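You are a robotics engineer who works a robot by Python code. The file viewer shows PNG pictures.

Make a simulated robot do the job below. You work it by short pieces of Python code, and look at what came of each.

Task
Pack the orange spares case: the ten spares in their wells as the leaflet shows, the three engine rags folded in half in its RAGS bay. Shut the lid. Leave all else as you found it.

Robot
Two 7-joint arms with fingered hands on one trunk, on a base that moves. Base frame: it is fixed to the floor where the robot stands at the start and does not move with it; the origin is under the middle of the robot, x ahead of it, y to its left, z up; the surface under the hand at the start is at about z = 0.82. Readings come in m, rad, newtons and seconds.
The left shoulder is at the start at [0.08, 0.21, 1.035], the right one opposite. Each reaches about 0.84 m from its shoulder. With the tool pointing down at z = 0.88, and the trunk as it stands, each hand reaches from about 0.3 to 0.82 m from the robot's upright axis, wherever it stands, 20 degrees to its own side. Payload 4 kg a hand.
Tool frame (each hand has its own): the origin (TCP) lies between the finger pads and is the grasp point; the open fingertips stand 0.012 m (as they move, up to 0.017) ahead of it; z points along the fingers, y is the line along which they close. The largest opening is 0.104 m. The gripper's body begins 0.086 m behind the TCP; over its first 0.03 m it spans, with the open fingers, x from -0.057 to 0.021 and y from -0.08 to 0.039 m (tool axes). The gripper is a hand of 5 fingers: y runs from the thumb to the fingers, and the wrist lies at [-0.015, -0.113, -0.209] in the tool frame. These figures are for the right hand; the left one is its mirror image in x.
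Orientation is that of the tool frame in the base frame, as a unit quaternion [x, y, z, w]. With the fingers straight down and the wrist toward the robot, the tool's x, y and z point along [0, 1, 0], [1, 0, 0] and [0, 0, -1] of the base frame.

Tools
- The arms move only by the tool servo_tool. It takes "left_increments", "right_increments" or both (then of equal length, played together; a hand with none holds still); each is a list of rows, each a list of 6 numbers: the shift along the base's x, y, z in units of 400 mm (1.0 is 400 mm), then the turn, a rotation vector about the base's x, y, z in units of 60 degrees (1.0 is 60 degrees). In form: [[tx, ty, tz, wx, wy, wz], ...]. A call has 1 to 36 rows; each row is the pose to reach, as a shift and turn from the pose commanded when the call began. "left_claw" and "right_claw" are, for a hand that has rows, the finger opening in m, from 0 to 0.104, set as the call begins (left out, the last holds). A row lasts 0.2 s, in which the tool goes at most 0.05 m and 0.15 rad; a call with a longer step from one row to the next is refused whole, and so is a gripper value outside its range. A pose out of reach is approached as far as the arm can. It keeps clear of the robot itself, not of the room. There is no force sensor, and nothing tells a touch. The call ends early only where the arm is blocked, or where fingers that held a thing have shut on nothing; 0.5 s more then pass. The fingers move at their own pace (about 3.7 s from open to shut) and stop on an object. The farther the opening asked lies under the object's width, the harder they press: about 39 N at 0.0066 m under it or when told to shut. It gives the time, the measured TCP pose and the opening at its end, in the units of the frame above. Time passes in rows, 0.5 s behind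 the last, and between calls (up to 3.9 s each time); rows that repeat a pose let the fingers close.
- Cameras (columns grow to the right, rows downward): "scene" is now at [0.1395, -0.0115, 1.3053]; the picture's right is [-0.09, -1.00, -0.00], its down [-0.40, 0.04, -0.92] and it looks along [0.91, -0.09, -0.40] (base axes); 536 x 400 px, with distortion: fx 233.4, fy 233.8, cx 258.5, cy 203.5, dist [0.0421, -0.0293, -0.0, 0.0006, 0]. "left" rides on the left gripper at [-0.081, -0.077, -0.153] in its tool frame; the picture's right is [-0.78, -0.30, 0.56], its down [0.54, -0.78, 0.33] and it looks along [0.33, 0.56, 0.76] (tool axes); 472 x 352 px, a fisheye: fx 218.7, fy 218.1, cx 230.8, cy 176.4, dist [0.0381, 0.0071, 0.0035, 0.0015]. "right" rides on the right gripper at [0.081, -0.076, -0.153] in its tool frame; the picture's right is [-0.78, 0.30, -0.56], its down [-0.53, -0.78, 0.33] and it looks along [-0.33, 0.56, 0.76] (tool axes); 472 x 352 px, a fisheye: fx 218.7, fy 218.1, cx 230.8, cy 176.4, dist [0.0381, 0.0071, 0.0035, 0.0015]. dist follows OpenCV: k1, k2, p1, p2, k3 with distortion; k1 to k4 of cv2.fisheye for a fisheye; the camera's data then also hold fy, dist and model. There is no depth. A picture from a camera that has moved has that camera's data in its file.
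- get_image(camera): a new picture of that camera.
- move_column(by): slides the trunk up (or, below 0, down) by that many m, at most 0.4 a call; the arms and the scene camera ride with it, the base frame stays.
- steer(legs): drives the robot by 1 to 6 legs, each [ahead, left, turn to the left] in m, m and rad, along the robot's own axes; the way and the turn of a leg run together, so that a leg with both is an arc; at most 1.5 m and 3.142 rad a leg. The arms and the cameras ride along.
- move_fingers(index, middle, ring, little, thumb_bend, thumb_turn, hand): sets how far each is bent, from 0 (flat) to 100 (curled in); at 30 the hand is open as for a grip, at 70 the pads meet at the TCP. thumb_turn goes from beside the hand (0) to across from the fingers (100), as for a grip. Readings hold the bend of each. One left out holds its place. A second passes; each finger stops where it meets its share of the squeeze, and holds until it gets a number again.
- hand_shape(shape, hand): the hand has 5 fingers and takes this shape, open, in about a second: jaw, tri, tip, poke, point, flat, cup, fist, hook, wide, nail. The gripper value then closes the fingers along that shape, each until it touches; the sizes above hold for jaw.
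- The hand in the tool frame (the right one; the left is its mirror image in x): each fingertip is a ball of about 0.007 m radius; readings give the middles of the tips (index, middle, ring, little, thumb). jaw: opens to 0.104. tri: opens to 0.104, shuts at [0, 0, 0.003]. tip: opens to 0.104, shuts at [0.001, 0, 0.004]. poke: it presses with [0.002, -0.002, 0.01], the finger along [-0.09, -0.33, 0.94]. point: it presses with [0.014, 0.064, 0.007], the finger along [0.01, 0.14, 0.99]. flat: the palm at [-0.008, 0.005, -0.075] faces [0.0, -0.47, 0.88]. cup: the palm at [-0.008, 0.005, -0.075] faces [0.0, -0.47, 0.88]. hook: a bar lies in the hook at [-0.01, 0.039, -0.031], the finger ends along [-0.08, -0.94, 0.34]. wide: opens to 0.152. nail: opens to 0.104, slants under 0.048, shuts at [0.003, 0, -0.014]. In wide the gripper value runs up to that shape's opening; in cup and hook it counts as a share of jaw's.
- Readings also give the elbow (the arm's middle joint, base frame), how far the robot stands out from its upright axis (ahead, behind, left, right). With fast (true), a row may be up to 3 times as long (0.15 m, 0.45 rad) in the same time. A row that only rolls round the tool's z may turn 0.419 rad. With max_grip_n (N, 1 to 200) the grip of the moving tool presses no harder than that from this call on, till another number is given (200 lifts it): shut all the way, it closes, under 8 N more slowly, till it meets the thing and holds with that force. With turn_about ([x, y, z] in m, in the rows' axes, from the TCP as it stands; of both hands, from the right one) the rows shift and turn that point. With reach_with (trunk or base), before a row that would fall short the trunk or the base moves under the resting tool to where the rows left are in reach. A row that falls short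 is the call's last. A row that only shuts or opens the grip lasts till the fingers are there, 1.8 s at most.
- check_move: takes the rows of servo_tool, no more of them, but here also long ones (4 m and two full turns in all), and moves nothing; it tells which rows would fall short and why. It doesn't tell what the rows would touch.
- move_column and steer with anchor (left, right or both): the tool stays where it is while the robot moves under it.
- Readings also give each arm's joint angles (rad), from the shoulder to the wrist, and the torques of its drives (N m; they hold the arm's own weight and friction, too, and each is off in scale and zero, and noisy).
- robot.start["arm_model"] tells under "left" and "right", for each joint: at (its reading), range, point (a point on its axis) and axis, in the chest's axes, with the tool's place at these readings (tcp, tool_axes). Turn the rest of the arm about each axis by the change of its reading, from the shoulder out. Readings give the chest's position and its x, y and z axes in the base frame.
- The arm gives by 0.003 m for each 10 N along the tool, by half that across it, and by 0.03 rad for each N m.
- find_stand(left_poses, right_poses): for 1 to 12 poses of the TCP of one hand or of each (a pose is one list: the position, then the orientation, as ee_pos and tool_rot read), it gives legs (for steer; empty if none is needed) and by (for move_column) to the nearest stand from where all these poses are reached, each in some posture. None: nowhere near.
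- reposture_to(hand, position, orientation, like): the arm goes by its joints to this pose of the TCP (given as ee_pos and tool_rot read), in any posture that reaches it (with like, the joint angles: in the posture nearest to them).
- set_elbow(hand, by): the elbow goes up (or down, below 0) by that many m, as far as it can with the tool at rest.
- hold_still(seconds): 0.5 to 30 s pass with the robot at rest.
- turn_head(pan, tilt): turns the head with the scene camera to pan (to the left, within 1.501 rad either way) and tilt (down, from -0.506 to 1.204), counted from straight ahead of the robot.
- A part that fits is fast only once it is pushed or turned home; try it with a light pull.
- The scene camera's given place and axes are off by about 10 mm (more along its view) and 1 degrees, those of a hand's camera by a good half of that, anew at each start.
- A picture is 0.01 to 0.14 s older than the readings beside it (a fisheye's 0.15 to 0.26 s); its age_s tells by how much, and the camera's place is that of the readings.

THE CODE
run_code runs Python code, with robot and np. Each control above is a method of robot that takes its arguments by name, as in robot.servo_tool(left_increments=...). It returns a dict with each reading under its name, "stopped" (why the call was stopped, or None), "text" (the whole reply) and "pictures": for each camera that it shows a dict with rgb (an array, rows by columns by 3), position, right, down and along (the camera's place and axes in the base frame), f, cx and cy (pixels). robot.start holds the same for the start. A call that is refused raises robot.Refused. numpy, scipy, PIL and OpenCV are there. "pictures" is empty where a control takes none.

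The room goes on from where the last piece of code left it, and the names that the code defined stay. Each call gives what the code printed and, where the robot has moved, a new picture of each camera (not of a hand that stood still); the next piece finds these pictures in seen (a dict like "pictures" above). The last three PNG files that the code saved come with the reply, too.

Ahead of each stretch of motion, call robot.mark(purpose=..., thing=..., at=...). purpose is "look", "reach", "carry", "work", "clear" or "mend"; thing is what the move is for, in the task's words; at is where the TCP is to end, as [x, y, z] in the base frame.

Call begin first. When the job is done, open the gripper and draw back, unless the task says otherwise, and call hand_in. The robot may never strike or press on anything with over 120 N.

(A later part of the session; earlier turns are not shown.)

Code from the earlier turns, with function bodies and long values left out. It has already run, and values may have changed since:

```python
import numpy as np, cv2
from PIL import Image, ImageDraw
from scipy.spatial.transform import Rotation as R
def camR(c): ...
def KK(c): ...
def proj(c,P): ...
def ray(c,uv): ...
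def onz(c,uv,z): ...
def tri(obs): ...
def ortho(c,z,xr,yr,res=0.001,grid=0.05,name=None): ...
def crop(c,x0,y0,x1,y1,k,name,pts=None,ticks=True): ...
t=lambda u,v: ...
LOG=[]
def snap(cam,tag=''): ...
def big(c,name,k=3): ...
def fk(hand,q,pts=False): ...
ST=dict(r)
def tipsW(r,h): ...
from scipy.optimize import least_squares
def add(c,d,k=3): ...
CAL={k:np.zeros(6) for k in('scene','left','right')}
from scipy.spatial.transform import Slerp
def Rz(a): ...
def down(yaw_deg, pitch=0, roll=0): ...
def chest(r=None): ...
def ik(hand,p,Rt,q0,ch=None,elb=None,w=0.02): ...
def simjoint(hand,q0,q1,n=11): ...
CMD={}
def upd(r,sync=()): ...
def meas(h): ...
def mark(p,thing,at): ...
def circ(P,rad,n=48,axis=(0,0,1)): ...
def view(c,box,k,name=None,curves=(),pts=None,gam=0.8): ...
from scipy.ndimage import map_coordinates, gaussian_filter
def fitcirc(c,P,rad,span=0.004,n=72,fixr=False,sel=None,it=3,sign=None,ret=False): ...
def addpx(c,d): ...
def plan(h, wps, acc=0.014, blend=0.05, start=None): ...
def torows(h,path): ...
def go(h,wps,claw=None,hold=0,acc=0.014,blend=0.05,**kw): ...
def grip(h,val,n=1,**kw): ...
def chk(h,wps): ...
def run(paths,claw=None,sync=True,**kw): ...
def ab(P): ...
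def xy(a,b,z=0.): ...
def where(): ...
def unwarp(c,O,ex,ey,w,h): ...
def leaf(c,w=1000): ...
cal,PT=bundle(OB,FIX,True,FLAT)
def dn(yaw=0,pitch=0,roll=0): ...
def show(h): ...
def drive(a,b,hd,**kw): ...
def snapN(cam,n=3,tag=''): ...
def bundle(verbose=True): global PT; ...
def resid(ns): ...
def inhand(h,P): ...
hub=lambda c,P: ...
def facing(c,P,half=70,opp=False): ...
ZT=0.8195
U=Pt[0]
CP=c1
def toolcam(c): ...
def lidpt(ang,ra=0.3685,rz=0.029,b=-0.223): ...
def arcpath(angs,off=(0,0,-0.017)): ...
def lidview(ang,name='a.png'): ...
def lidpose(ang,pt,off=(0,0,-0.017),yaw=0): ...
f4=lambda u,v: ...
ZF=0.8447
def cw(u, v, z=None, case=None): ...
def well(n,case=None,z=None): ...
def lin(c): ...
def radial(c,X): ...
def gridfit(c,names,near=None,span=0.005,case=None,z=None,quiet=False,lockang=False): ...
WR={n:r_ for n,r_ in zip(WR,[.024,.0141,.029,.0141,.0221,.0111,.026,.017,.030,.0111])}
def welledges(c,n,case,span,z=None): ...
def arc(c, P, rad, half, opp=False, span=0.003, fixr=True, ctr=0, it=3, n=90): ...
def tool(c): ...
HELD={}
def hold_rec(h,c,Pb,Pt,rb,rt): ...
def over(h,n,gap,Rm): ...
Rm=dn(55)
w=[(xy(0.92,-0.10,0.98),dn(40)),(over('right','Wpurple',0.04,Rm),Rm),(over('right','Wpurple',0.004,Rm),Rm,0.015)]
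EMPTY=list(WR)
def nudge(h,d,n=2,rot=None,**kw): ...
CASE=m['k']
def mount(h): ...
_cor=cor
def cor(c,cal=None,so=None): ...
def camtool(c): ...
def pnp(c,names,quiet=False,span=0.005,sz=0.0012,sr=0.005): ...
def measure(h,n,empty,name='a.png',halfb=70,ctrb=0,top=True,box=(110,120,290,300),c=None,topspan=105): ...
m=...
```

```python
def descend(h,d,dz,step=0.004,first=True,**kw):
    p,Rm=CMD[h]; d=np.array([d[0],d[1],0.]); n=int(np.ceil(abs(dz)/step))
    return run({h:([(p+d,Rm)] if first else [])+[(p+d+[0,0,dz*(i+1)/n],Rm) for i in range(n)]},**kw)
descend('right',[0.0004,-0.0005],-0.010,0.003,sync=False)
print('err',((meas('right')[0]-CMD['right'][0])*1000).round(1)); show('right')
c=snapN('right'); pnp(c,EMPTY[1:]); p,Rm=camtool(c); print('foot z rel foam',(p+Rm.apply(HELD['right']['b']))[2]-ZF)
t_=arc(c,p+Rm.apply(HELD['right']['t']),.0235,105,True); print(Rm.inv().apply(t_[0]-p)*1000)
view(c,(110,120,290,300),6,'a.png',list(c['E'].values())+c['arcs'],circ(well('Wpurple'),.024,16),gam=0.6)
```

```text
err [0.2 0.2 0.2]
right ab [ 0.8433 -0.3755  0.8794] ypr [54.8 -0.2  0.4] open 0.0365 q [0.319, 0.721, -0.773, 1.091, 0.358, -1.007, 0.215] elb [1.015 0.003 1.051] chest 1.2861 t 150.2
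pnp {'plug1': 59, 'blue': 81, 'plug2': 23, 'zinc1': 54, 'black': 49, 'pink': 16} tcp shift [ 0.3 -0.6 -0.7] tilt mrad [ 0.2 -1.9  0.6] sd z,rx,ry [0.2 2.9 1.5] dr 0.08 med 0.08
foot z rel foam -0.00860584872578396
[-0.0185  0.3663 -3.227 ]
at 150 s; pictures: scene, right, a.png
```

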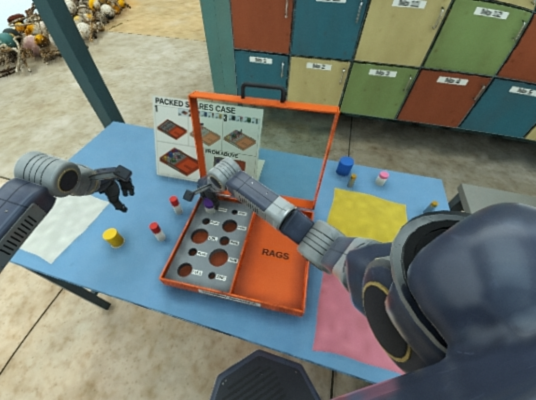

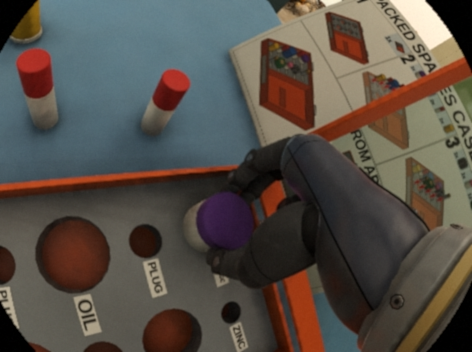

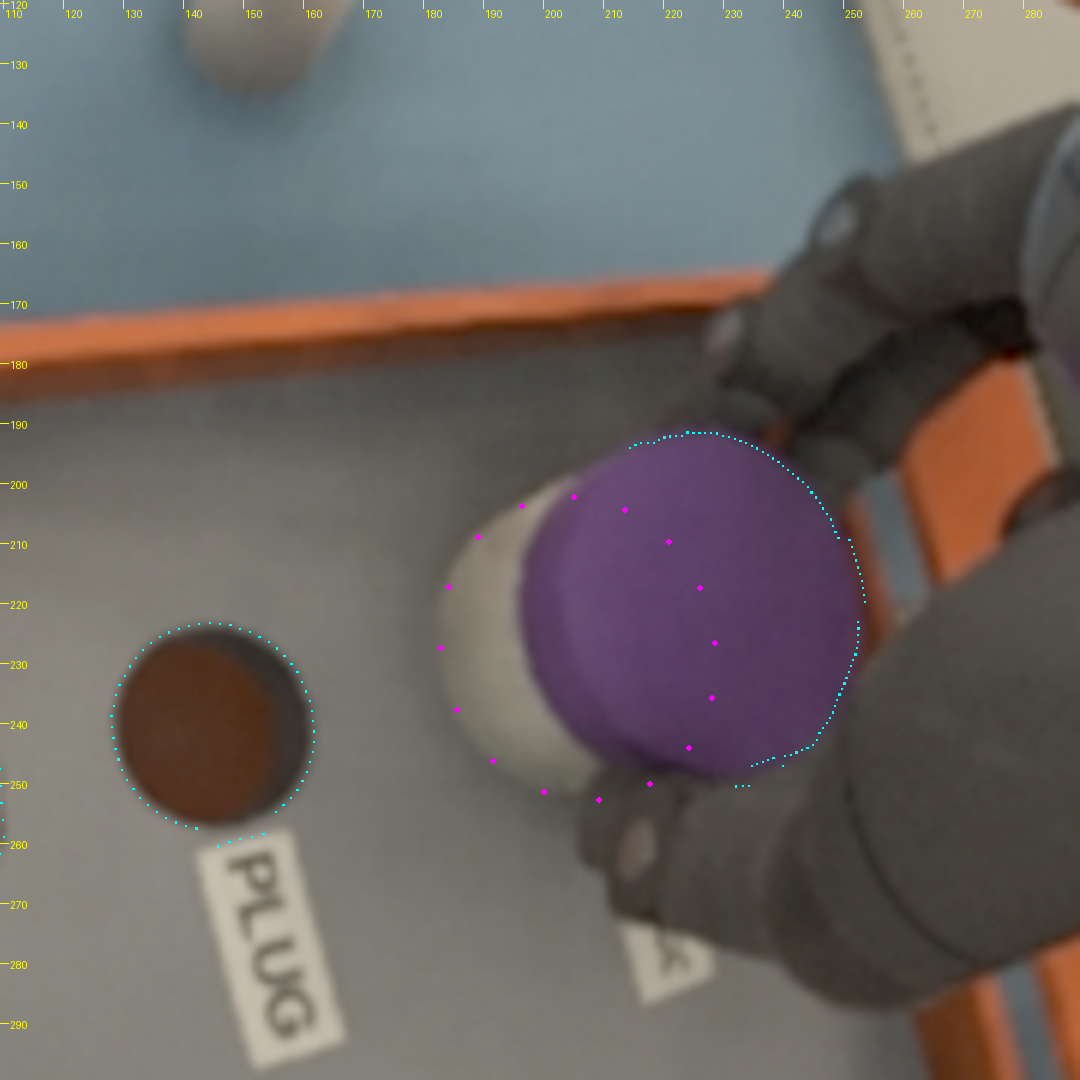

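```python
descend('right',[0,0],-0.014,0.004,first=False,sync=False)
print('err',((meas('right')[0]-CMD['right'][0])*1000).round(1)); show('right')
def depth(h,empty,name='a.png',n=None,box=(110,120,290,300)):
    c=snapN(h); pnp(c,empty); p,Rm=camtool(c); H=HELD[h]; print('foot z rel foam mm',round(((p+Rm.apply(H['b']))[2]-ZF)*1000,1))
    t_=arc(c,p+Rm.apply(H['t']),H['rt'],105,True); print('top in hand',(Rm.inv().apply(t_[0]-p)*1000).round(1),'was',(H['t']*1000).round(1))
    if name: view(c,box,6,name,list(c['E'].values())+c['arcs'],None if n is None else circ(well(n),WR[n],16),gam=0.6)
    return c
c=depth('right',EMPTY[1:],n='Wpurple')
```

```text
err [ 0.  -0.2  0.9]
right ab [ 0.843  -0.3759  0.8661] ypr [54.8 -0.1  0.4] open 0.0365 q [0.312, 0.71, -0.773, 1.058, 0.353, -0.967, 0.209] elb [1.018 0.003 1.049] chest 1.2862 t 151.3
pnp {'plug1': 60, 'blue': 81, 'plug2': 10, 'zinc1': 53, 'black': 45} tcp shift [ 0.2 -0.4 -0.9] tilt mrad [ 0.8 -1.4  0.6] sd z,rx,ry [0.3 3.2 1.7] dr 0.08 med 0.08
foot z rel foam mm -22.0
top in hand [ 0.3  0.3 -3.2] was [-0.4  0.6 -3.2]
at 151 s; pictures: scene, right, a.png
```

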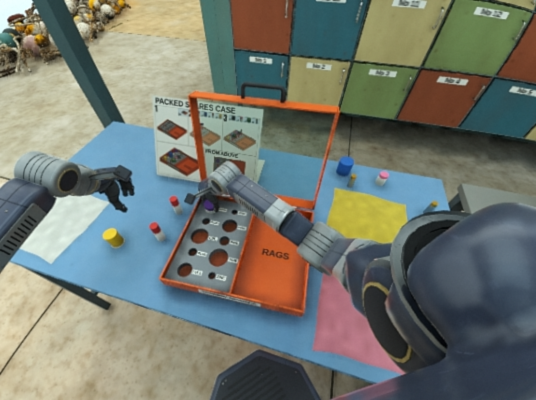

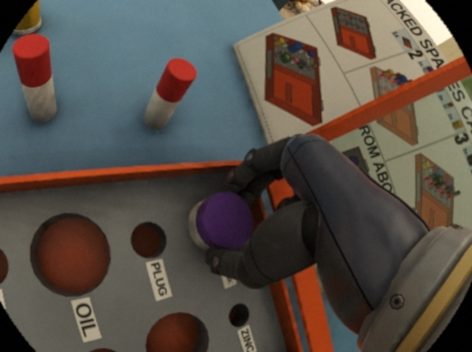

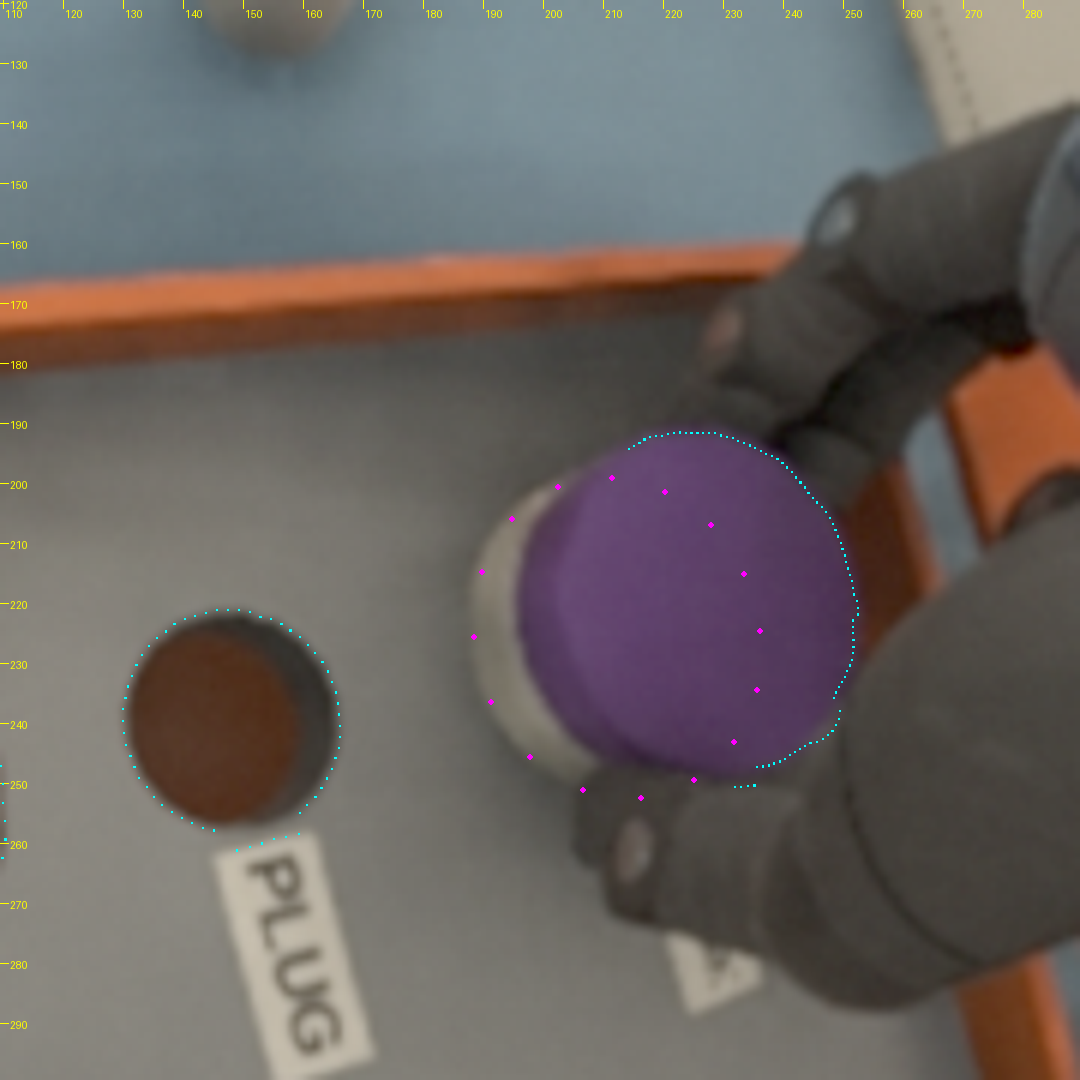

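```python
for n in('Wplug1','Wblue','Wblack'):
    for dz in(0.018,0.020,0.022,0.024):
        P=well(n,z=ZF-dz); q=arc(c,P,WR[n],45,True,span=0.0025,it=2); d=cor(c)['position']-P; d[2]=0; d/=np.linalg.norm(d); print(n,dz,((q[0]-P)@d*1000).round(2),q[2])
```

```text
Wplug1 0.018 1.26 0.12
Wplug1 0.02 0.69 0.11
Wplug1 0.022 0.13 0.1
Wplug1 0.024 -0.43 0.12
Wblue 0.018 1.65 0.18
Wblue 0.02 1.12 0.17
Wblue 0.022 0.6 0.16
Wblue 0.024 0.04 0.16
Wblack 0.018 3.07 0.0
Wblack 0.02 1.87 0.0
Wblack 0.022 0.75 0.0
Wblack 0.024 -0.38 0.0
at 151 s; pictures: none, as the robot has not moved
```

```python
EMPTY.remove('Wpurple')
mark('clear','purple-lidded pot',well('Wpurple',z=0.94))
grip('right',0.051,sync=False)
c=snapN('right'); pnp(c,EMPTY); print('purple top',((arc(c,well('Wpurple',z=ZF-0.0222+0.0454),.0235,105,True)[0]-well('Wpurple'))*1000).round(1))
go('right',[(CMD['right'][0]+[0,0,0.05],None,0.02)],sync=False)
BL=PT['blue']; Y=PT['yellowS'].copy(); Y[2]=ZT+0.0555
mark('reach','yellow fuel filter (left hand), blue oil filter (right hand)',Y+[0,0,-0.006])
wr=[(xy(0.90,-0.25,0.99),dn(45)),(xy(0.90,0.12,1.03),dn(15)),(xy(0.66,0.18,1.05),dn(5)),(xy(0.53,0.15,1.05),dn(5))]
chk('right',wr)
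pr=plan('right',wr); pl=plan('left',[(Y+[0,0,0.08],dn(35),0.03),(Y+[0,0,0.045],None,0.015)])
run({'right':pr,'left':pl},{'right':0.072,'left':0.058})
show('right');show('left')
cy=snapN('left'); a_=arc(cy,Y,.0207,150,True,fixr=False,span=0.006); b_=arc(cy,[*a_[0][:2],ZT],.0212,75,fixr=False); print(Y,a_,b_)
view(cy,(180,150,310,290),7,'a.png',cy['arcs'],tipsW(ST,'left'))
```

```text
pnp {'plug1': 59, 'blue': 82, 'plug2': 11, 'zinc1': 54, 'black': 45} tcp shift [ 0.2 -0.1 -2.1] tilt mrad [-0.4 -2.2  1.7] sd z,rx,ry [0.3 3.2 1.7] dr 0.08 med 0.08
purple top [-0.8 -0.5 23.2]
every row is in reach
right fingertips at the last pose, as now bent (base frame): [[0.477, 0.202, 1.046], [0.473, 0.218, 1.047], [0.508, 0.242, 1.107], [0.508, 0.254, 1.113], [0.54, 0.224, 1.048]]
right err mm [-0.3  0.5  0.2]
left err mm [-0.6  0.5 -0.1]
right ab [0.5297 0.1505 1.0502] ypr [ 5.   0.  -0.4] open 0.071 q [1.058, 1.197, -0.264, 0.681, 0.372, -1.216, -0.194] elb [0.927 0.153 1.158] chest 1.2857 t 160.0
left ab [ 1.0486 -0.6244  0.9199] ypr [35.  -0.1 -0. ] open 0.0557 q [0.548, 1.122, -1.401, 1.012, 0.883, -0.852, 0.368] elb [ 1.441 -0.488  1.153] chest 1.2857 t 160.0
[ 1.1203 -0.4859  0.875 ] (array([ 1.1203, -0.4905,  0.875 ]), np.float64(20.59), 0.08) (array([ 1.1203, -0.4934,  0.8195]), np.float64(21.23), 0.25)
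at 160 s; pictures: scene, right, left, a.png
```

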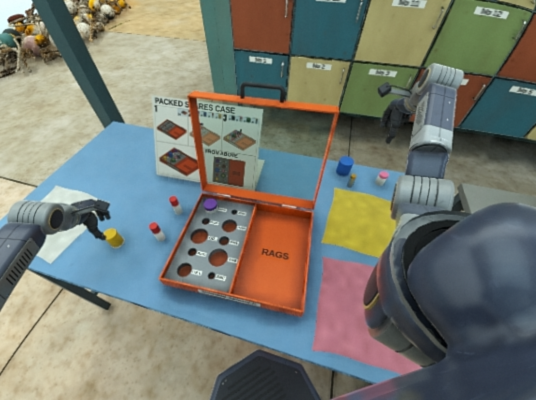

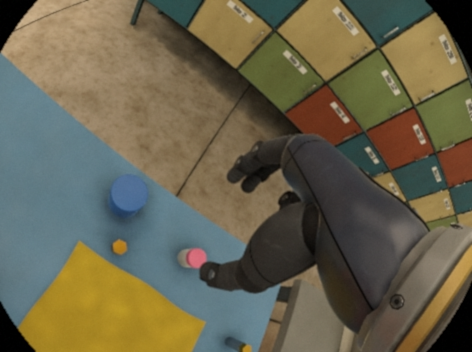

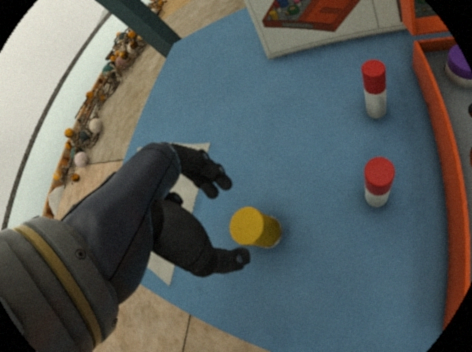

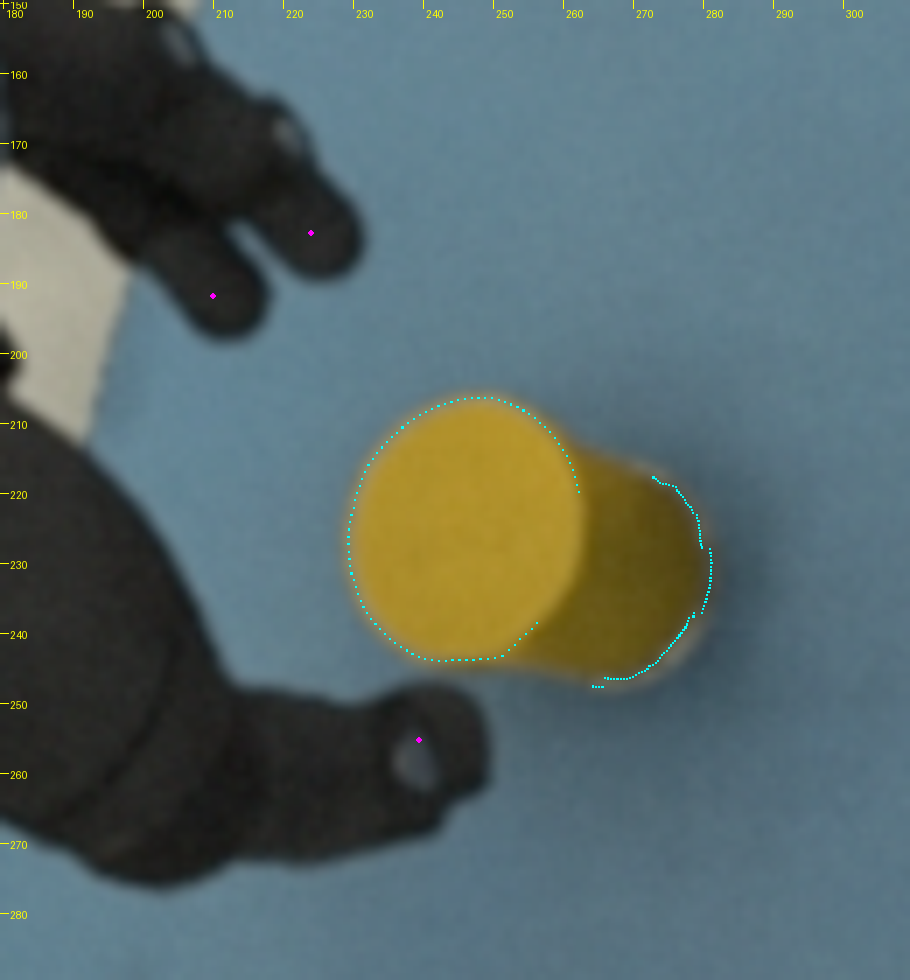

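```python
def arc(c,P,rad,half,opp=False,span=0.003,fixr=True,ctr=0,it=3,n=90,chan=None):
    P=np.array(P,float); d=cor(c)['position']-P; a0=np.arctan2(d[1],d[0])+(np.pi if opp else 0)+np.radians(ctr)
    th=a0+np.radians(np.linspace(-half,half,n)); D=np.c_[np.cos(th),np.sin(th),0*th]; r_=rad; kk=np.arange(n)
    for k in range(it):
        s=np.linspace(-span,span,41); V,ok=radial(c,P+D[:,None,:]*(r_+s)[None,:,None])
        G=np.gradient(gaussian_filter(V,(0.7,1.5,0)),axis=1)
        if chan is None:
            g=np.linalg.norm(G,axis=2); gn=g/(np.linalg.norm(V,axis=2)+0.01)**0.3
            j=gn[:,2:-2].argmax(1)+2; gm=g[kk,j]; gd=np.maximum((G*(G[kk,j]/np.maximum(gm,1e-9)[:,None])[:,None,:]).sum(2),0)
        else:
            gd=np.maximum(-G@np.array(chan,float),0); j=gd[:,2:-2].argmax(1)+2; gm=gd[kk,j]
        w_=np.maximum(gd-0.5*gm[:,None],0)*(np.abs(np.arange(41)[None]-j[:,None])<10); ss=(w_*s).sum(1)/np.maximum(w_.sum(1),1e-9)
        E=P+D*(r_+ss)[:,None]; w=np.minimum(gm/max(np.median(gm),1e-9),1)*((j>2)&(j<38))*ok
        if fixr: o=least_squares(lambda x:(np.hypot(E[:,0]-x[0],E[:,1]-x[1])-rad)*w*1000,P[:2],loss='cauchy',f_scale=0.25,x_scale=0.001)
        else: o=least_squares(lambda x:(np.hypot(E[:,0]-x[0],E[:,1]-x[1])-x[2])*w*1000,[P[0],P[1],r_],loss='cauchy',f_scale=0.25,x_scale=0.001); r_=o.x[2]
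        P[:2]=o.x[:2]; span=max(span*0.75,0.002)
    c.setdefault('arcs',[]).append(E[w>0.3]); return P,round(float(r_)*1000,2),round(float(np.median(np.abs(o.fun))),2)
Y=arc(cy,a_[0],.0206,180,True)[0]
go('left',[(Y+[0,0,0.015],None,0.015),(Y+[0,0,-0.0045],None,0.008)],blend=0.01,hold=1)
c0=snapN('left',4)
grip('left',0.0,n=2,max_grip_n=12)
show('left');print(ST['left_fingertips'])
c1=snapN('left',4)
YC=[1,0.3,-1.5]
for c in(cy,c0,c1):
    c['arcs']=[]
    print('top',arc(c,Y,.0206,180,True,fixr=False,chan=YC),arc(c,Y,.0206,180,True,fixr=False))
    for hz in(0.0,0.004): print('  ring',hz,arc(c,[*Y[:2],ZT+hz],.0206,75,chan=YC),arc(c,[*Y[:2],ZT+hz],.0206,75,chan=YC,fixr=False))
Image.fromarray(np.hstack([np.array(view(c,(190,175,280,265),8,None,[c['arcs'][0],c['arcs'][-2]],gam=0.6)) for c in (c0,c1)])).save('a.png')
```

```text
left err mm [-0.4  0.2 -0.3]
left err mm [ 0.1 -0.2  0.2]
left ab [ 1.0482 -0.6294  0.8704] ypr [35.  -0.1 -0. ] open 0.0355 q [0.503, 1.059, -1.422, 0.876, 0.888, -0.728, 0.319] elb [ 1.432 -0.478  1.137] chest 1.2857 t 163.4
[[-0.0086, 0.0247, 0.0035], [0.009, 0.0243, 0.0035], [0.0242, -0.0069, -0.062], [0.0358, -0.0084, -0.0687], [0.0002, -0.0252, 0.0026]]
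top (array([ 1.1203, -0.4904,  0.875 ]), 20.57, 0.1) (array([ 1.1203, -0.4904,  0.875 ]), 20.66, 0.11)
  ring 0.0 (array([ 1.1202, -0.4906,  0.8195]), 20.6, 0.16) (array([ 1.1202, -0.4912,  0.8195]), 20.99, 0.14)
  ring 0.004 (array([ 1.1202, -0.4892,  0.8235]), 20.6, 0.13) (array([ 1.1202, -0.4893,  0.8235]), 20.66, 0.12)
top (array([ 1.1206, -0.4907,  0.875 ]), 20.9, 0.21) (array([ 1.1206, -0.4908,  0.875 ]), 20.98, 0.18)
  ring 0.0 (array([ 1.1205, -0.4917,  0.8195]), 20.6, 0.15) (array([ 1.1205, -0.4917,  0.8195]), 20.58, 0.14)
  ring 0.004 (array([ 1.1206, -0.49  ,  0.8235]), 20.6, 0.17) (array([ 1.1205, -0.4894,  0.8235]), 20.19, 0.14)
top (array([ 1.1182, -0.4927,  0.875 ]), 21.01, 0.36) (array([ 1.1182, -0.4925,  0.875 ]), 21.01, 0.34)
  ring 0.0 (array([ 1.1207, -0.4931,  0.8195]), 20.6, 0.2) (array([ 1.1207, -0.4937,  0.8195]), 21.06, 0.11)
  ring 0.004 (array([ 1.1207, -0.4913,  0.8235]), 20.6, 0.11) (array([ 1.1207, -0.4914,  0.8235]), 20.68, 0.1)
at 163 s; pictures: scene, left, a.png
```

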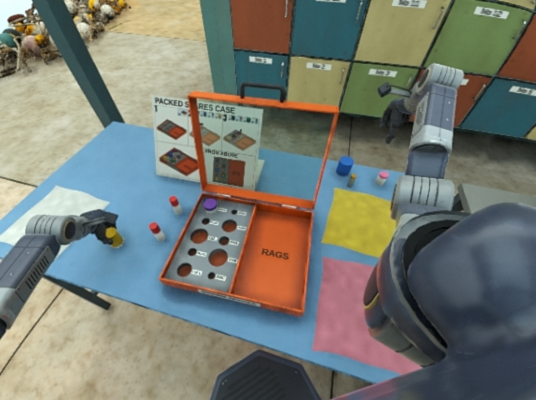

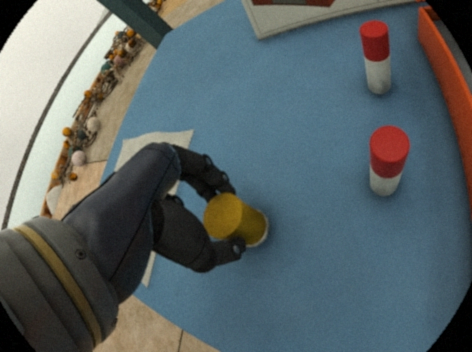

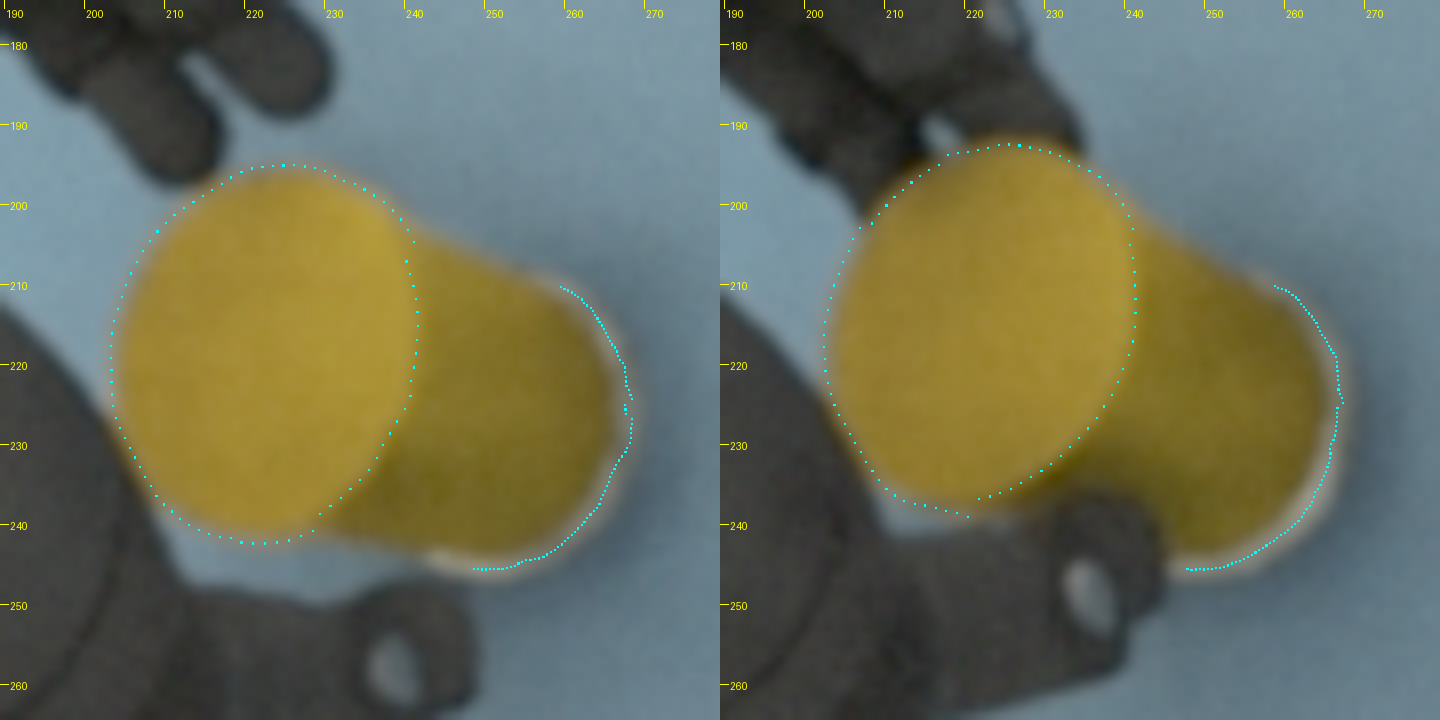

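```python
def hold_rec(h,c,Pb,Pt,rb,rt,hb=0.,cb=None,ct=None):
    p,Rm=camtool(c); HELD[h]=dict(b=Rm.inv().apply(Pb-p),t=Rm.inv().apply(Pt-p),rb=rb,rt=rt,hb=hb,cb=cb,ct=ct); print('in hand: foot',(HELD[h]['b']*1000).round(1),'top',(HELD[h]['t']*1000).round(1))
def over(h,n,gap,Rm): return well(n,z=ZF+gap+HELD[h]['hb'])-Rm.apply(HELD[h]['b'])
def measure(h,n,empty,name='a.png',halfb=70,ctrb=0,box=None,c=None,topspan=105):
    c=c or snapN(h,4); H=HELD[h]; c['arcs']=[]; box=box or ((110,120,290,300) if h=='right' else (170,120,350,300))
    pnp(c,[e for e in empty if e!=n]); p,Rm=camtool(c)
    b,_,eb=arc(c,p+Rm.apply(H['b']),H['rb'],halfb,ctr=ctrb,chan=H['cb']); bf=arc(c,b,H['rb'],halfb,fixr=False,ctr=ctrb,chan=H['cb']); c['arcs'].pop()
    t_,_,et=arc(c,p+Rm.apply(H['t']),H['rt'],topspan,True,chan=H['ct']); tl=t_-b; ax=tl/tl[2]
    foot=b-ax*H['hb']; d=well(n)-foot
    print('foot res',eb,'free r',bf[1],((bf[0]-b)*1000).round(1),'in hand',(Rm.inv().apply(b-p)*1000).round(1),'top',et,(Rm.inv().apply(t_-p)*1000).round(1))
    print('TO WELL mm (xy)',(d*1000).round(2),'lean deg',np.degrees(ax[:2]).round(1))
    if name: view(c,box,6,name,list(c['E'].values())+c['arcs'],circ(well(n),WR[n],16),gam=0.6)
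    c['b']=foot;c['d']=d;c['ax']=ax;c['bt']=Rm.inv().apply(foot-p); c['hb']=Rm.inv().apply(b-p); c['ht']=Rm.inv().apply(t_-p); return c
def align(h,m,gap=0.002,fix=1.0):
    # shift the foot over the well and stand the thing upright, turning about its foot
    p,Rm=CMD[h]; ax=m['ax']/np.linalg.norm(m['ax']); rot=R.from_rotvec(np.cross(ax,[0,0,1.])*fix)
    arm=Rm.apply(m['bt']); d=m['d']+[0,0,gap]+arm-rot.apply(arm)
    HELD[h]['b']=m['hb'];HELD[h]['t']=m['ht']
    return nudge(h,d,n=2,rot=rot)
def depth(h,empty,name='a.png',n=None,box=None):
    box=box or ((110,120,290,300) if h=='right' else (170,120,350,300))
    c=snapN(h); pnp(c,[e for e in empty if e!=n]); p,Rm=camtool(c); H=HELD[h]; print('foot z rel foam mm',round(((p+Rm.apply(H['b']))[2]-H['hb']-ZF)*1000,1))
    t_=arc(c,p+Rm.apply(H['t']),H['rt'],105,True,chan=H['ct']); print('top in hand',(Rm.inv().apply(t_[0]-p)*1000).round(1),'was',(H['t']*1000).round(1),'top to well',((t_[0]-well(n))*1000).round(1))
    if name: view(c,box,6,name,list(c['E'].values())+c['arcs'],None if n is None else circ(well(n),WR[n],16),gam=0.6)
    return c
hold_rec('left',c1,arc(c1,[*Y[:2],ZT+0.002],.0206,75,chan=YC)[0],arc(c1,Y,.0209,150,True,chan=YC)[0],.0206,.0209,0.002,YC,YC)
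Rm=dn(40)
mark('carry','yellow fuel filter into the FUEL well',over('left','Wyellow',-0.022,Rm))
go('left',[(Y+[0,0,0.07],None,0.03),(over('left','Wyellow',0.05,Rm),Rm),(over('left','Wyellow',0.005,Rm),Rm,0.015)],hold=1,blend=0.035)
show('left')
m=measure('left','Wyellow',EMPTY,topspan=150)
```

```text
in hand: foot [ 2.   0.2 48.9] top [ 0.4  1.9 -4.6]
left err mm [0.1 0.6 0.3]
left ab [ 1.0791 -0.3586  0.9009] ypr [40.2  0.2 -0.3] open 0.0352 q [0.499, 0.853, -1.674, 1.726, 0.241, -1.349, 1.236] elb [ 1.44  -0.445  1.09 ] chest 1.2852 t 166.7
pnp {'plug1': 61, 'blue': 83, 'plug2': 61, 'zinc1': 56, 'black': 79, 'pink': 65, 'green': 85, 'zinc2': 54} tcp shift [-1.6 -0.   1.1] tilt mrad [ 0.3 -3.2  0.8] sd z,rx,ry [0.2 0.8 0.7] dr 0.17 med 0.14
foot res 0.16 free r 20.83 [ 0.1 -0.3  0. ] in hand [ 1.8  0.3 48.9] top 0.42 [ 0.5  2.6 -4.6]
TO WELL mm (xy) [ 2.3  -0.53 -6.36] lean deg [-2.6 -1. ]
at 167 s; pictures: scene, left, a.png
```

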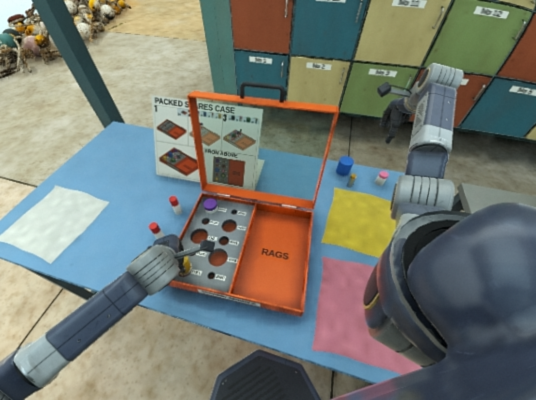

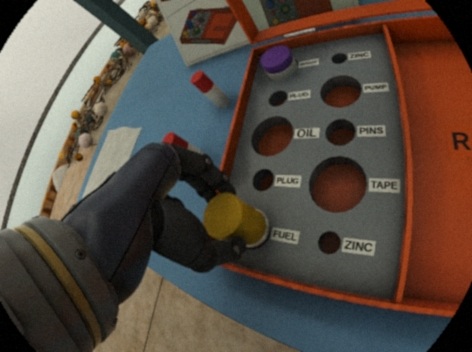

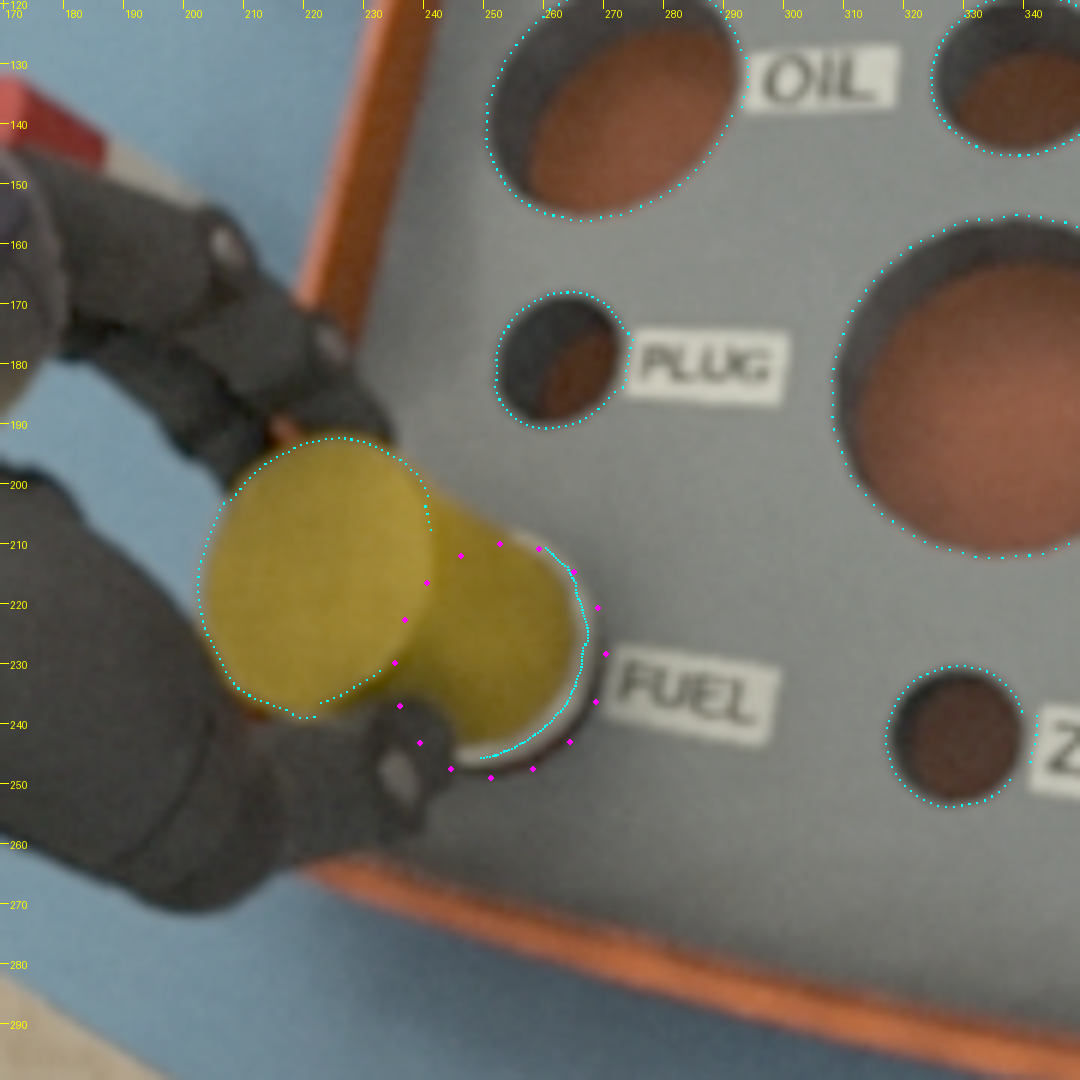

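```python
align('left',m,0.002)
m=measure('left','Wyellow',EMPTY,topspan=150,box=(190,170,290,270))
H=HELD['left']; p,Rm=camtool(m); print('flange edge',arc(m,m['b'],.021,70,chan=[1,1,1]),m['b'],well('Wyellow'))
```

```text
left err mm [-0.1  0.3 -0.1]
pnp {'plug1': 61, 'blue': 83, 'plug2': 61, 'zinc1': 56, 'black': 79, 'pink': 65, 'green': 84, 'zinc2': 54} tcp shift [-1.5  0.4  1. ] tilt mrad [ 1.4 -2.1  0.6] sd z,rx,ry [0.2 0.8 0.6] dr 0.16 med 0.13
foot res 0.1 free r 20.39 [-0.   0.3  0. ] in hand [ 2.   0.1 48.9] top 0.29 [ 0.6  3.  -4.6]
TO WELL mm (xy) [-0.64 -0.8  -1.88] lean deg [-0.8 -0.3]
flange edge (array([ 1.1179, -0.2188,  0.8466]), 21.0, 0.15) [ 1.1179 -0.2193  0.8466] [ 1.1172 -0.2201  0.8447]
at 168 s; pictures: scene, left, a.png
```

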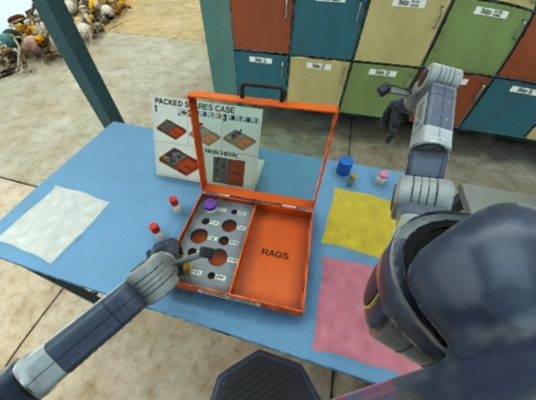

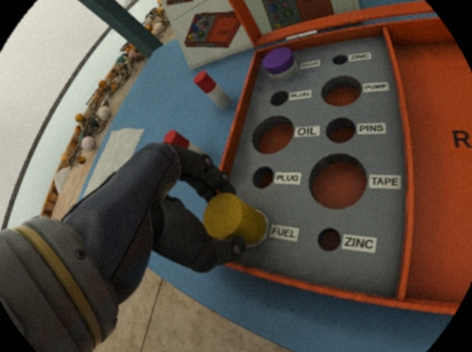

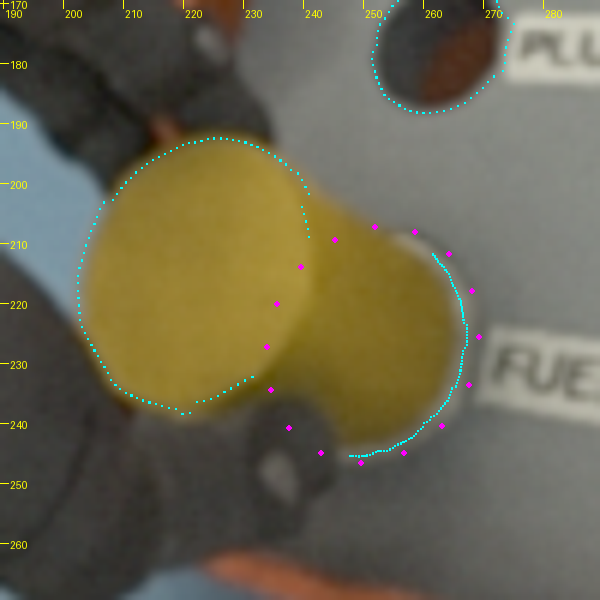

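```python
def err(h): return (meas(h)[0]-CMD[h][0])*1000
def insert(h,n,m,d=None,first=0.009,**kw):
    d=m['d'] if d is None else d; gap=-m['d'][2]
    descend(h,d,-first,0.003,sync=False); e=err(h); print('err',e.round(1))
    c=depth(h,EMPTY,n=n,**kw); p,Rm=camtool(c); H=HELD[h]; z=(p+Rm.apply(H['b']))[2]-H['hb']-ZF
    t_=arc(c,p+Rm.apply(H['t']),H['rt'],105,True,chan=H['ct'])[0]; slip=np.linalg.norm(Rm.inv().apply(t_-p)-H['t'])
    if e[2]>1.6 or z>-0.0035 or slip>0.002: print('NOT FREE',z,slip); return False
    descend(h,[0,0],-(0.0232+z),0.004,first=False,sync=False); print('err',err(h).round(1)); depth(h,EMPTY,n=n,**kw); return True
ok=insert('left','Wyellow',m,d=[-0.00065,-0.00095])
show('left')
```

```text
err [-0.2 -0.8  0. ]
pnp {'plug1': 61, 'blue': 83, 'plug2': 61, 'zinc1': 55, 'black': 79, 'pink': 65, 'green': 85, 'zinc2': 53} tcp shift [-0.8  0.2  2.6] tilt mrad [ 0.2 -2.4  0.1] sd z,rx,ry [0.1 0.7 0.6] dr 0.15 med 0.14
foot z rel foam mm -5.6
top in hand [ 0.3  1.7 -4.7] was [ 0.5  2.6 -4.6] top to well [ 0.5 -0.1 49.9]
left off by [-0.0001 -0.0006  0.0039] 0.004468440999314517
err [-0.1 -0.6  3.9]
pnp {'plug1': 61, 'blue': 83, 'plug2': 61, 'zinc1': 55, 'black': 79, 'pink': 65, 'green': 85, 'zinc2': 54} tcp shift [-1.2  0.2  1.4] tilt mrad [ 2.3 -5.   1.3] sd z,rx,ry [0.1 0.7 0.6] dr 0.16 med 0.13
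foot z rel foam mm -20.5
top in hand [ 1.1  2.  -4.7] was [ 0.5  2.6 -4.6] top to well [ 0.6 -0.8 35.1]
left ab [ 1.0827 -0.36    0.8737] ypr [40.1  2.8 -1.2] open 0.0349 q [0.562, 0.798, -1.77, 1.693, 0.124, -1.244, 1.286] elb [ 1.456 -0.438  1.08 ] chest 1.2861 t 170.3
at 170 s; pictures: scene, left, a.png
```

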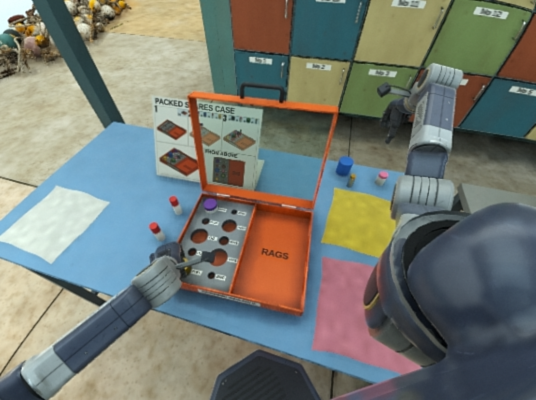

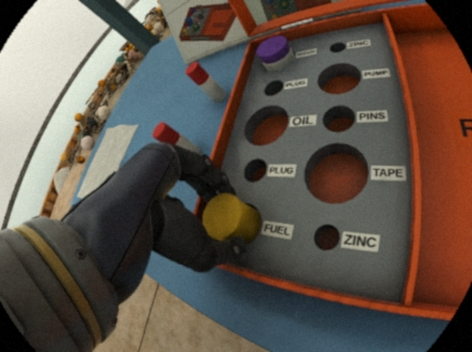

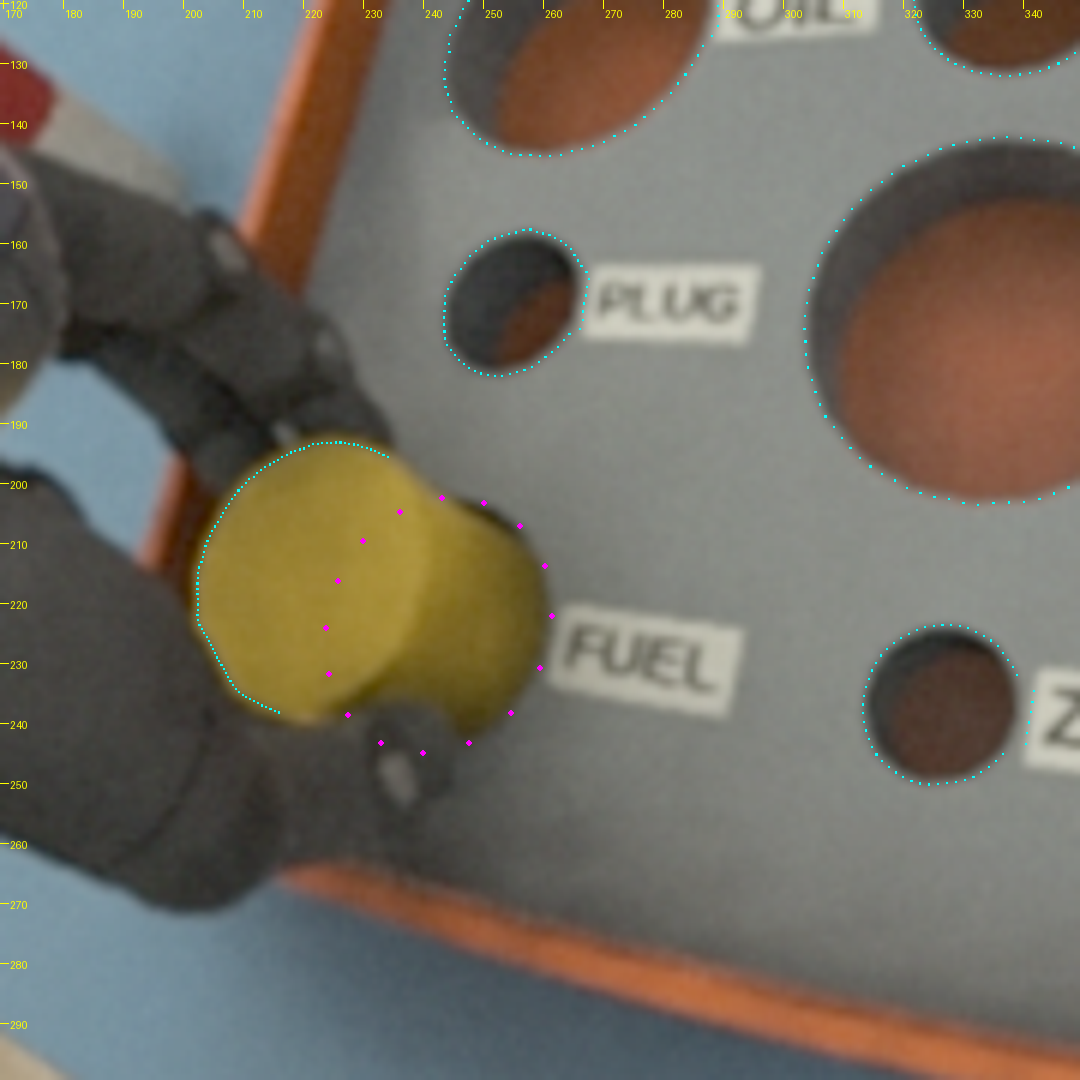

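```python
EMPTY.remove('Wyellow')
def release(h,op):
    p,Rm=CMD[h]; e=max(err(h)[2]/1000-0.0005,0); run({h:[(p+[0,0,e],Rm)]*4},{h:op},sync=False)
for h,dz in(('left',0.0014),('right',-0.001)):
    m_=mount(h); v=m_['position']/np.linalg.norm(m_['position']); CAL[h][:3]+=camR(m_)@(v*dz/abs(v[2]))
print(CAL)
mark('clear','yellow fuel filter',xy(0.97,-0.49,1.09))
release('left',0.05)
p=CMD['left'][0]
pl=plan('left',[(p+[0,0,0.05],None,0.02),(xy(0.97,-0.49,1.10),dn(30))])
mark('reach','blue oil filter',BL+[0,0,-0.006])
pr=plan('right',[([BL[0],BL[1],1.04],dn(5),0.03)])
run({'left':pl,'right':pr},{'left':0.04})
upd(robot.move_column(by=-0.12),('left','right'))
show('right');show('left')
cb=snapN('right',4); BC=[-0.5,-0.5,1]
a_=arc(cb,BL,.0275,110,True,fixr=False,span=0.006); b_=arc(cb,[*a_[0][:2],ZT],.0275,75,fixr=False); print(BL,a_,b_)
view(cb,(130,150,290,300),7,'a.png',cb['arcs'],tipsW(ST,'right'))
```

```text
{'scene': array([-0.0005, -0.002 , -0.0063, -0.0013, -0.0025,  0.0099]), 'left': array([ 0.0033, -0.0017, -0.0091,  0.0035,  0.0071, -0.0012]), 'right': array([ 0.0049, -0.002 ,  0.0132, -0.0075, -0.0068,  0.0068])}
left err mm [ 0.4 -0.1 -0.4]
right err mm [ 0.1 -0.5 -0.4]
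right ab [0.5024 0.0673 0.9216] ypr [ 5.2 -0.1  0.2] open 0.071 q [0.894, 1.281, -0.307, 0.49, 0.337, -1.105, -0.058] elb [0.909 0.111 1.061] chest 1.1652 t 176.8
left ab [ 0.9709 -0.4907  0.9808] ypr [30.2 -0.  -0.3] open 0.0406 q [0.298, 1.384, -1.201, 1.251, 0.901, -1.312, 0.613] elb [ 1.365 -0.49   1.102] chest 1.1652 t 176.8
[0.4891 0.1309 0.881 ] (array([0.4892, 0.1358, 0.881 ]), 28.19, 0.09) (array([0.4886, 0.1361, 0.8195]), 28.66, 0.19)
at 177 s; pictures: scene, right, left, a.png
```

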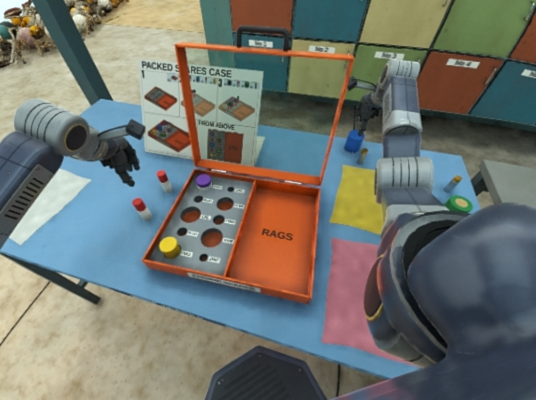

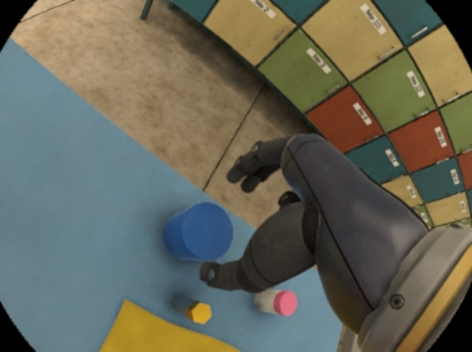

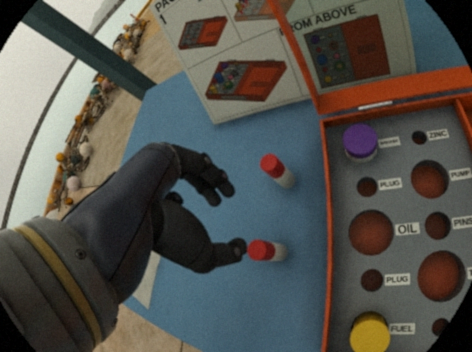

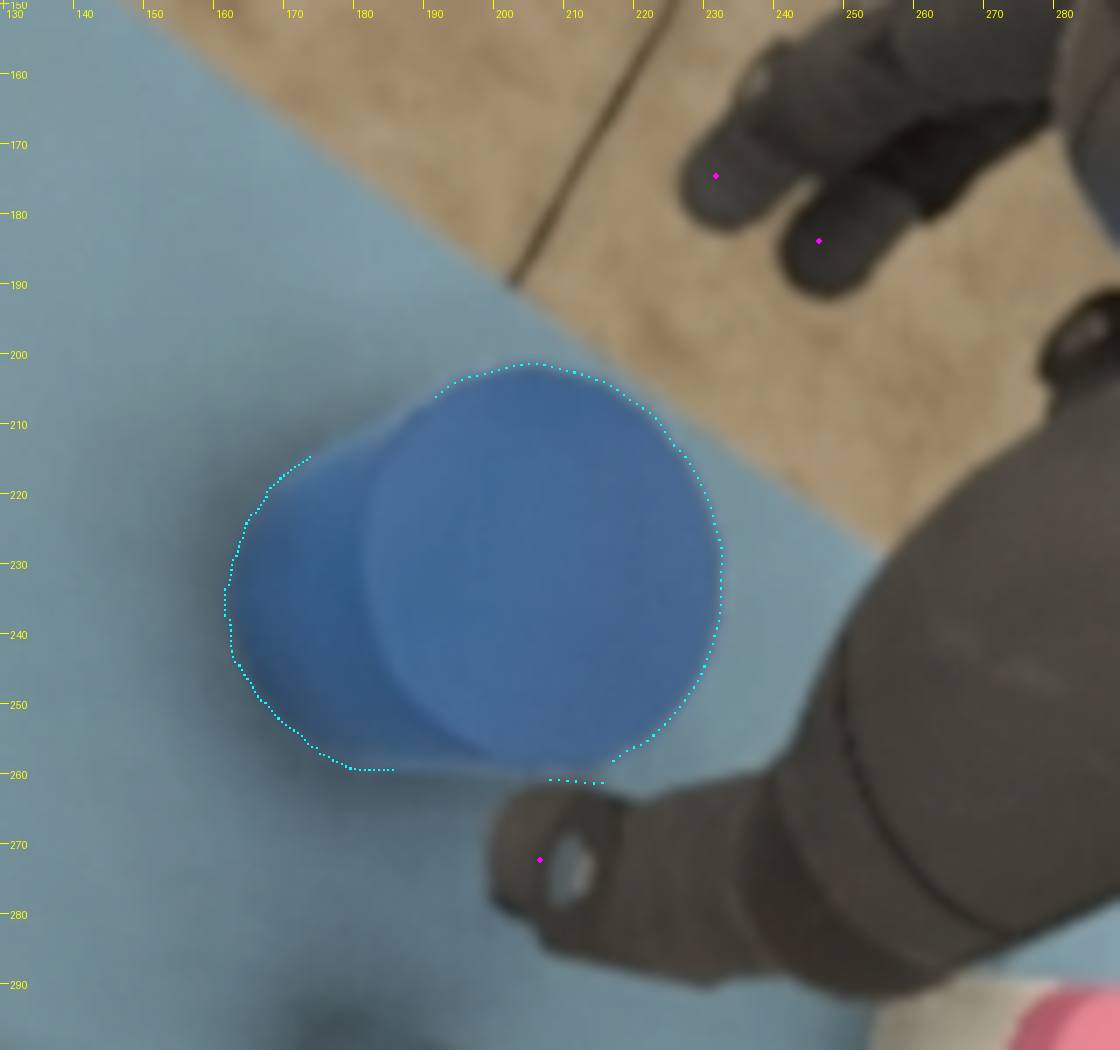

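```python
BL=arc(cb,a_[0],.028,110,True)[0]; Rm=dn(5); g=BL-Rm.apply([0,0.001,0])
nudge('right',[g[0]-CMD['right'][0][0],g[1]-CMD['right'][0][1],-0.004],n=2)
upd(robot.move_column(by=float(BL[2]-0.0065-CMD['right'][0][2])),('left','right'))
show('right')
c0=snapN('right',4); a0=arc(c0,BL,.028,110,True,fixr=False); b0=arc(c0,[*BL[:2],ZT],.028,75,fixr=False); print(a0,b0,inhand('right',a0[0]))
view(c0,(160,160,290,290),7,'a.png',c0['arcs'],tipsW(ST,'right'))
```

```text
right err mm [ 0.1 -0.6 -1.2]
right ab [0.5038 0.072  0.8751] ypr [ 5.2 -0.1  0.2] open 0.071 q [0.904, 1.269, -0.314, 0.497, 0.347, -1.1, -0.063] elb [0.91  0.115 1.016] chest 1.1237 t 178.7
(array([0.4877, 0.1367, 0.881 ]), 28.39, 0.08) (array([0.4867, 0.1374, 0.8195]), 29.52, 0.1) [-0.0016  0.0025 -0.006 ]
at 179 s; pictures: scene, right, left, a.png
```

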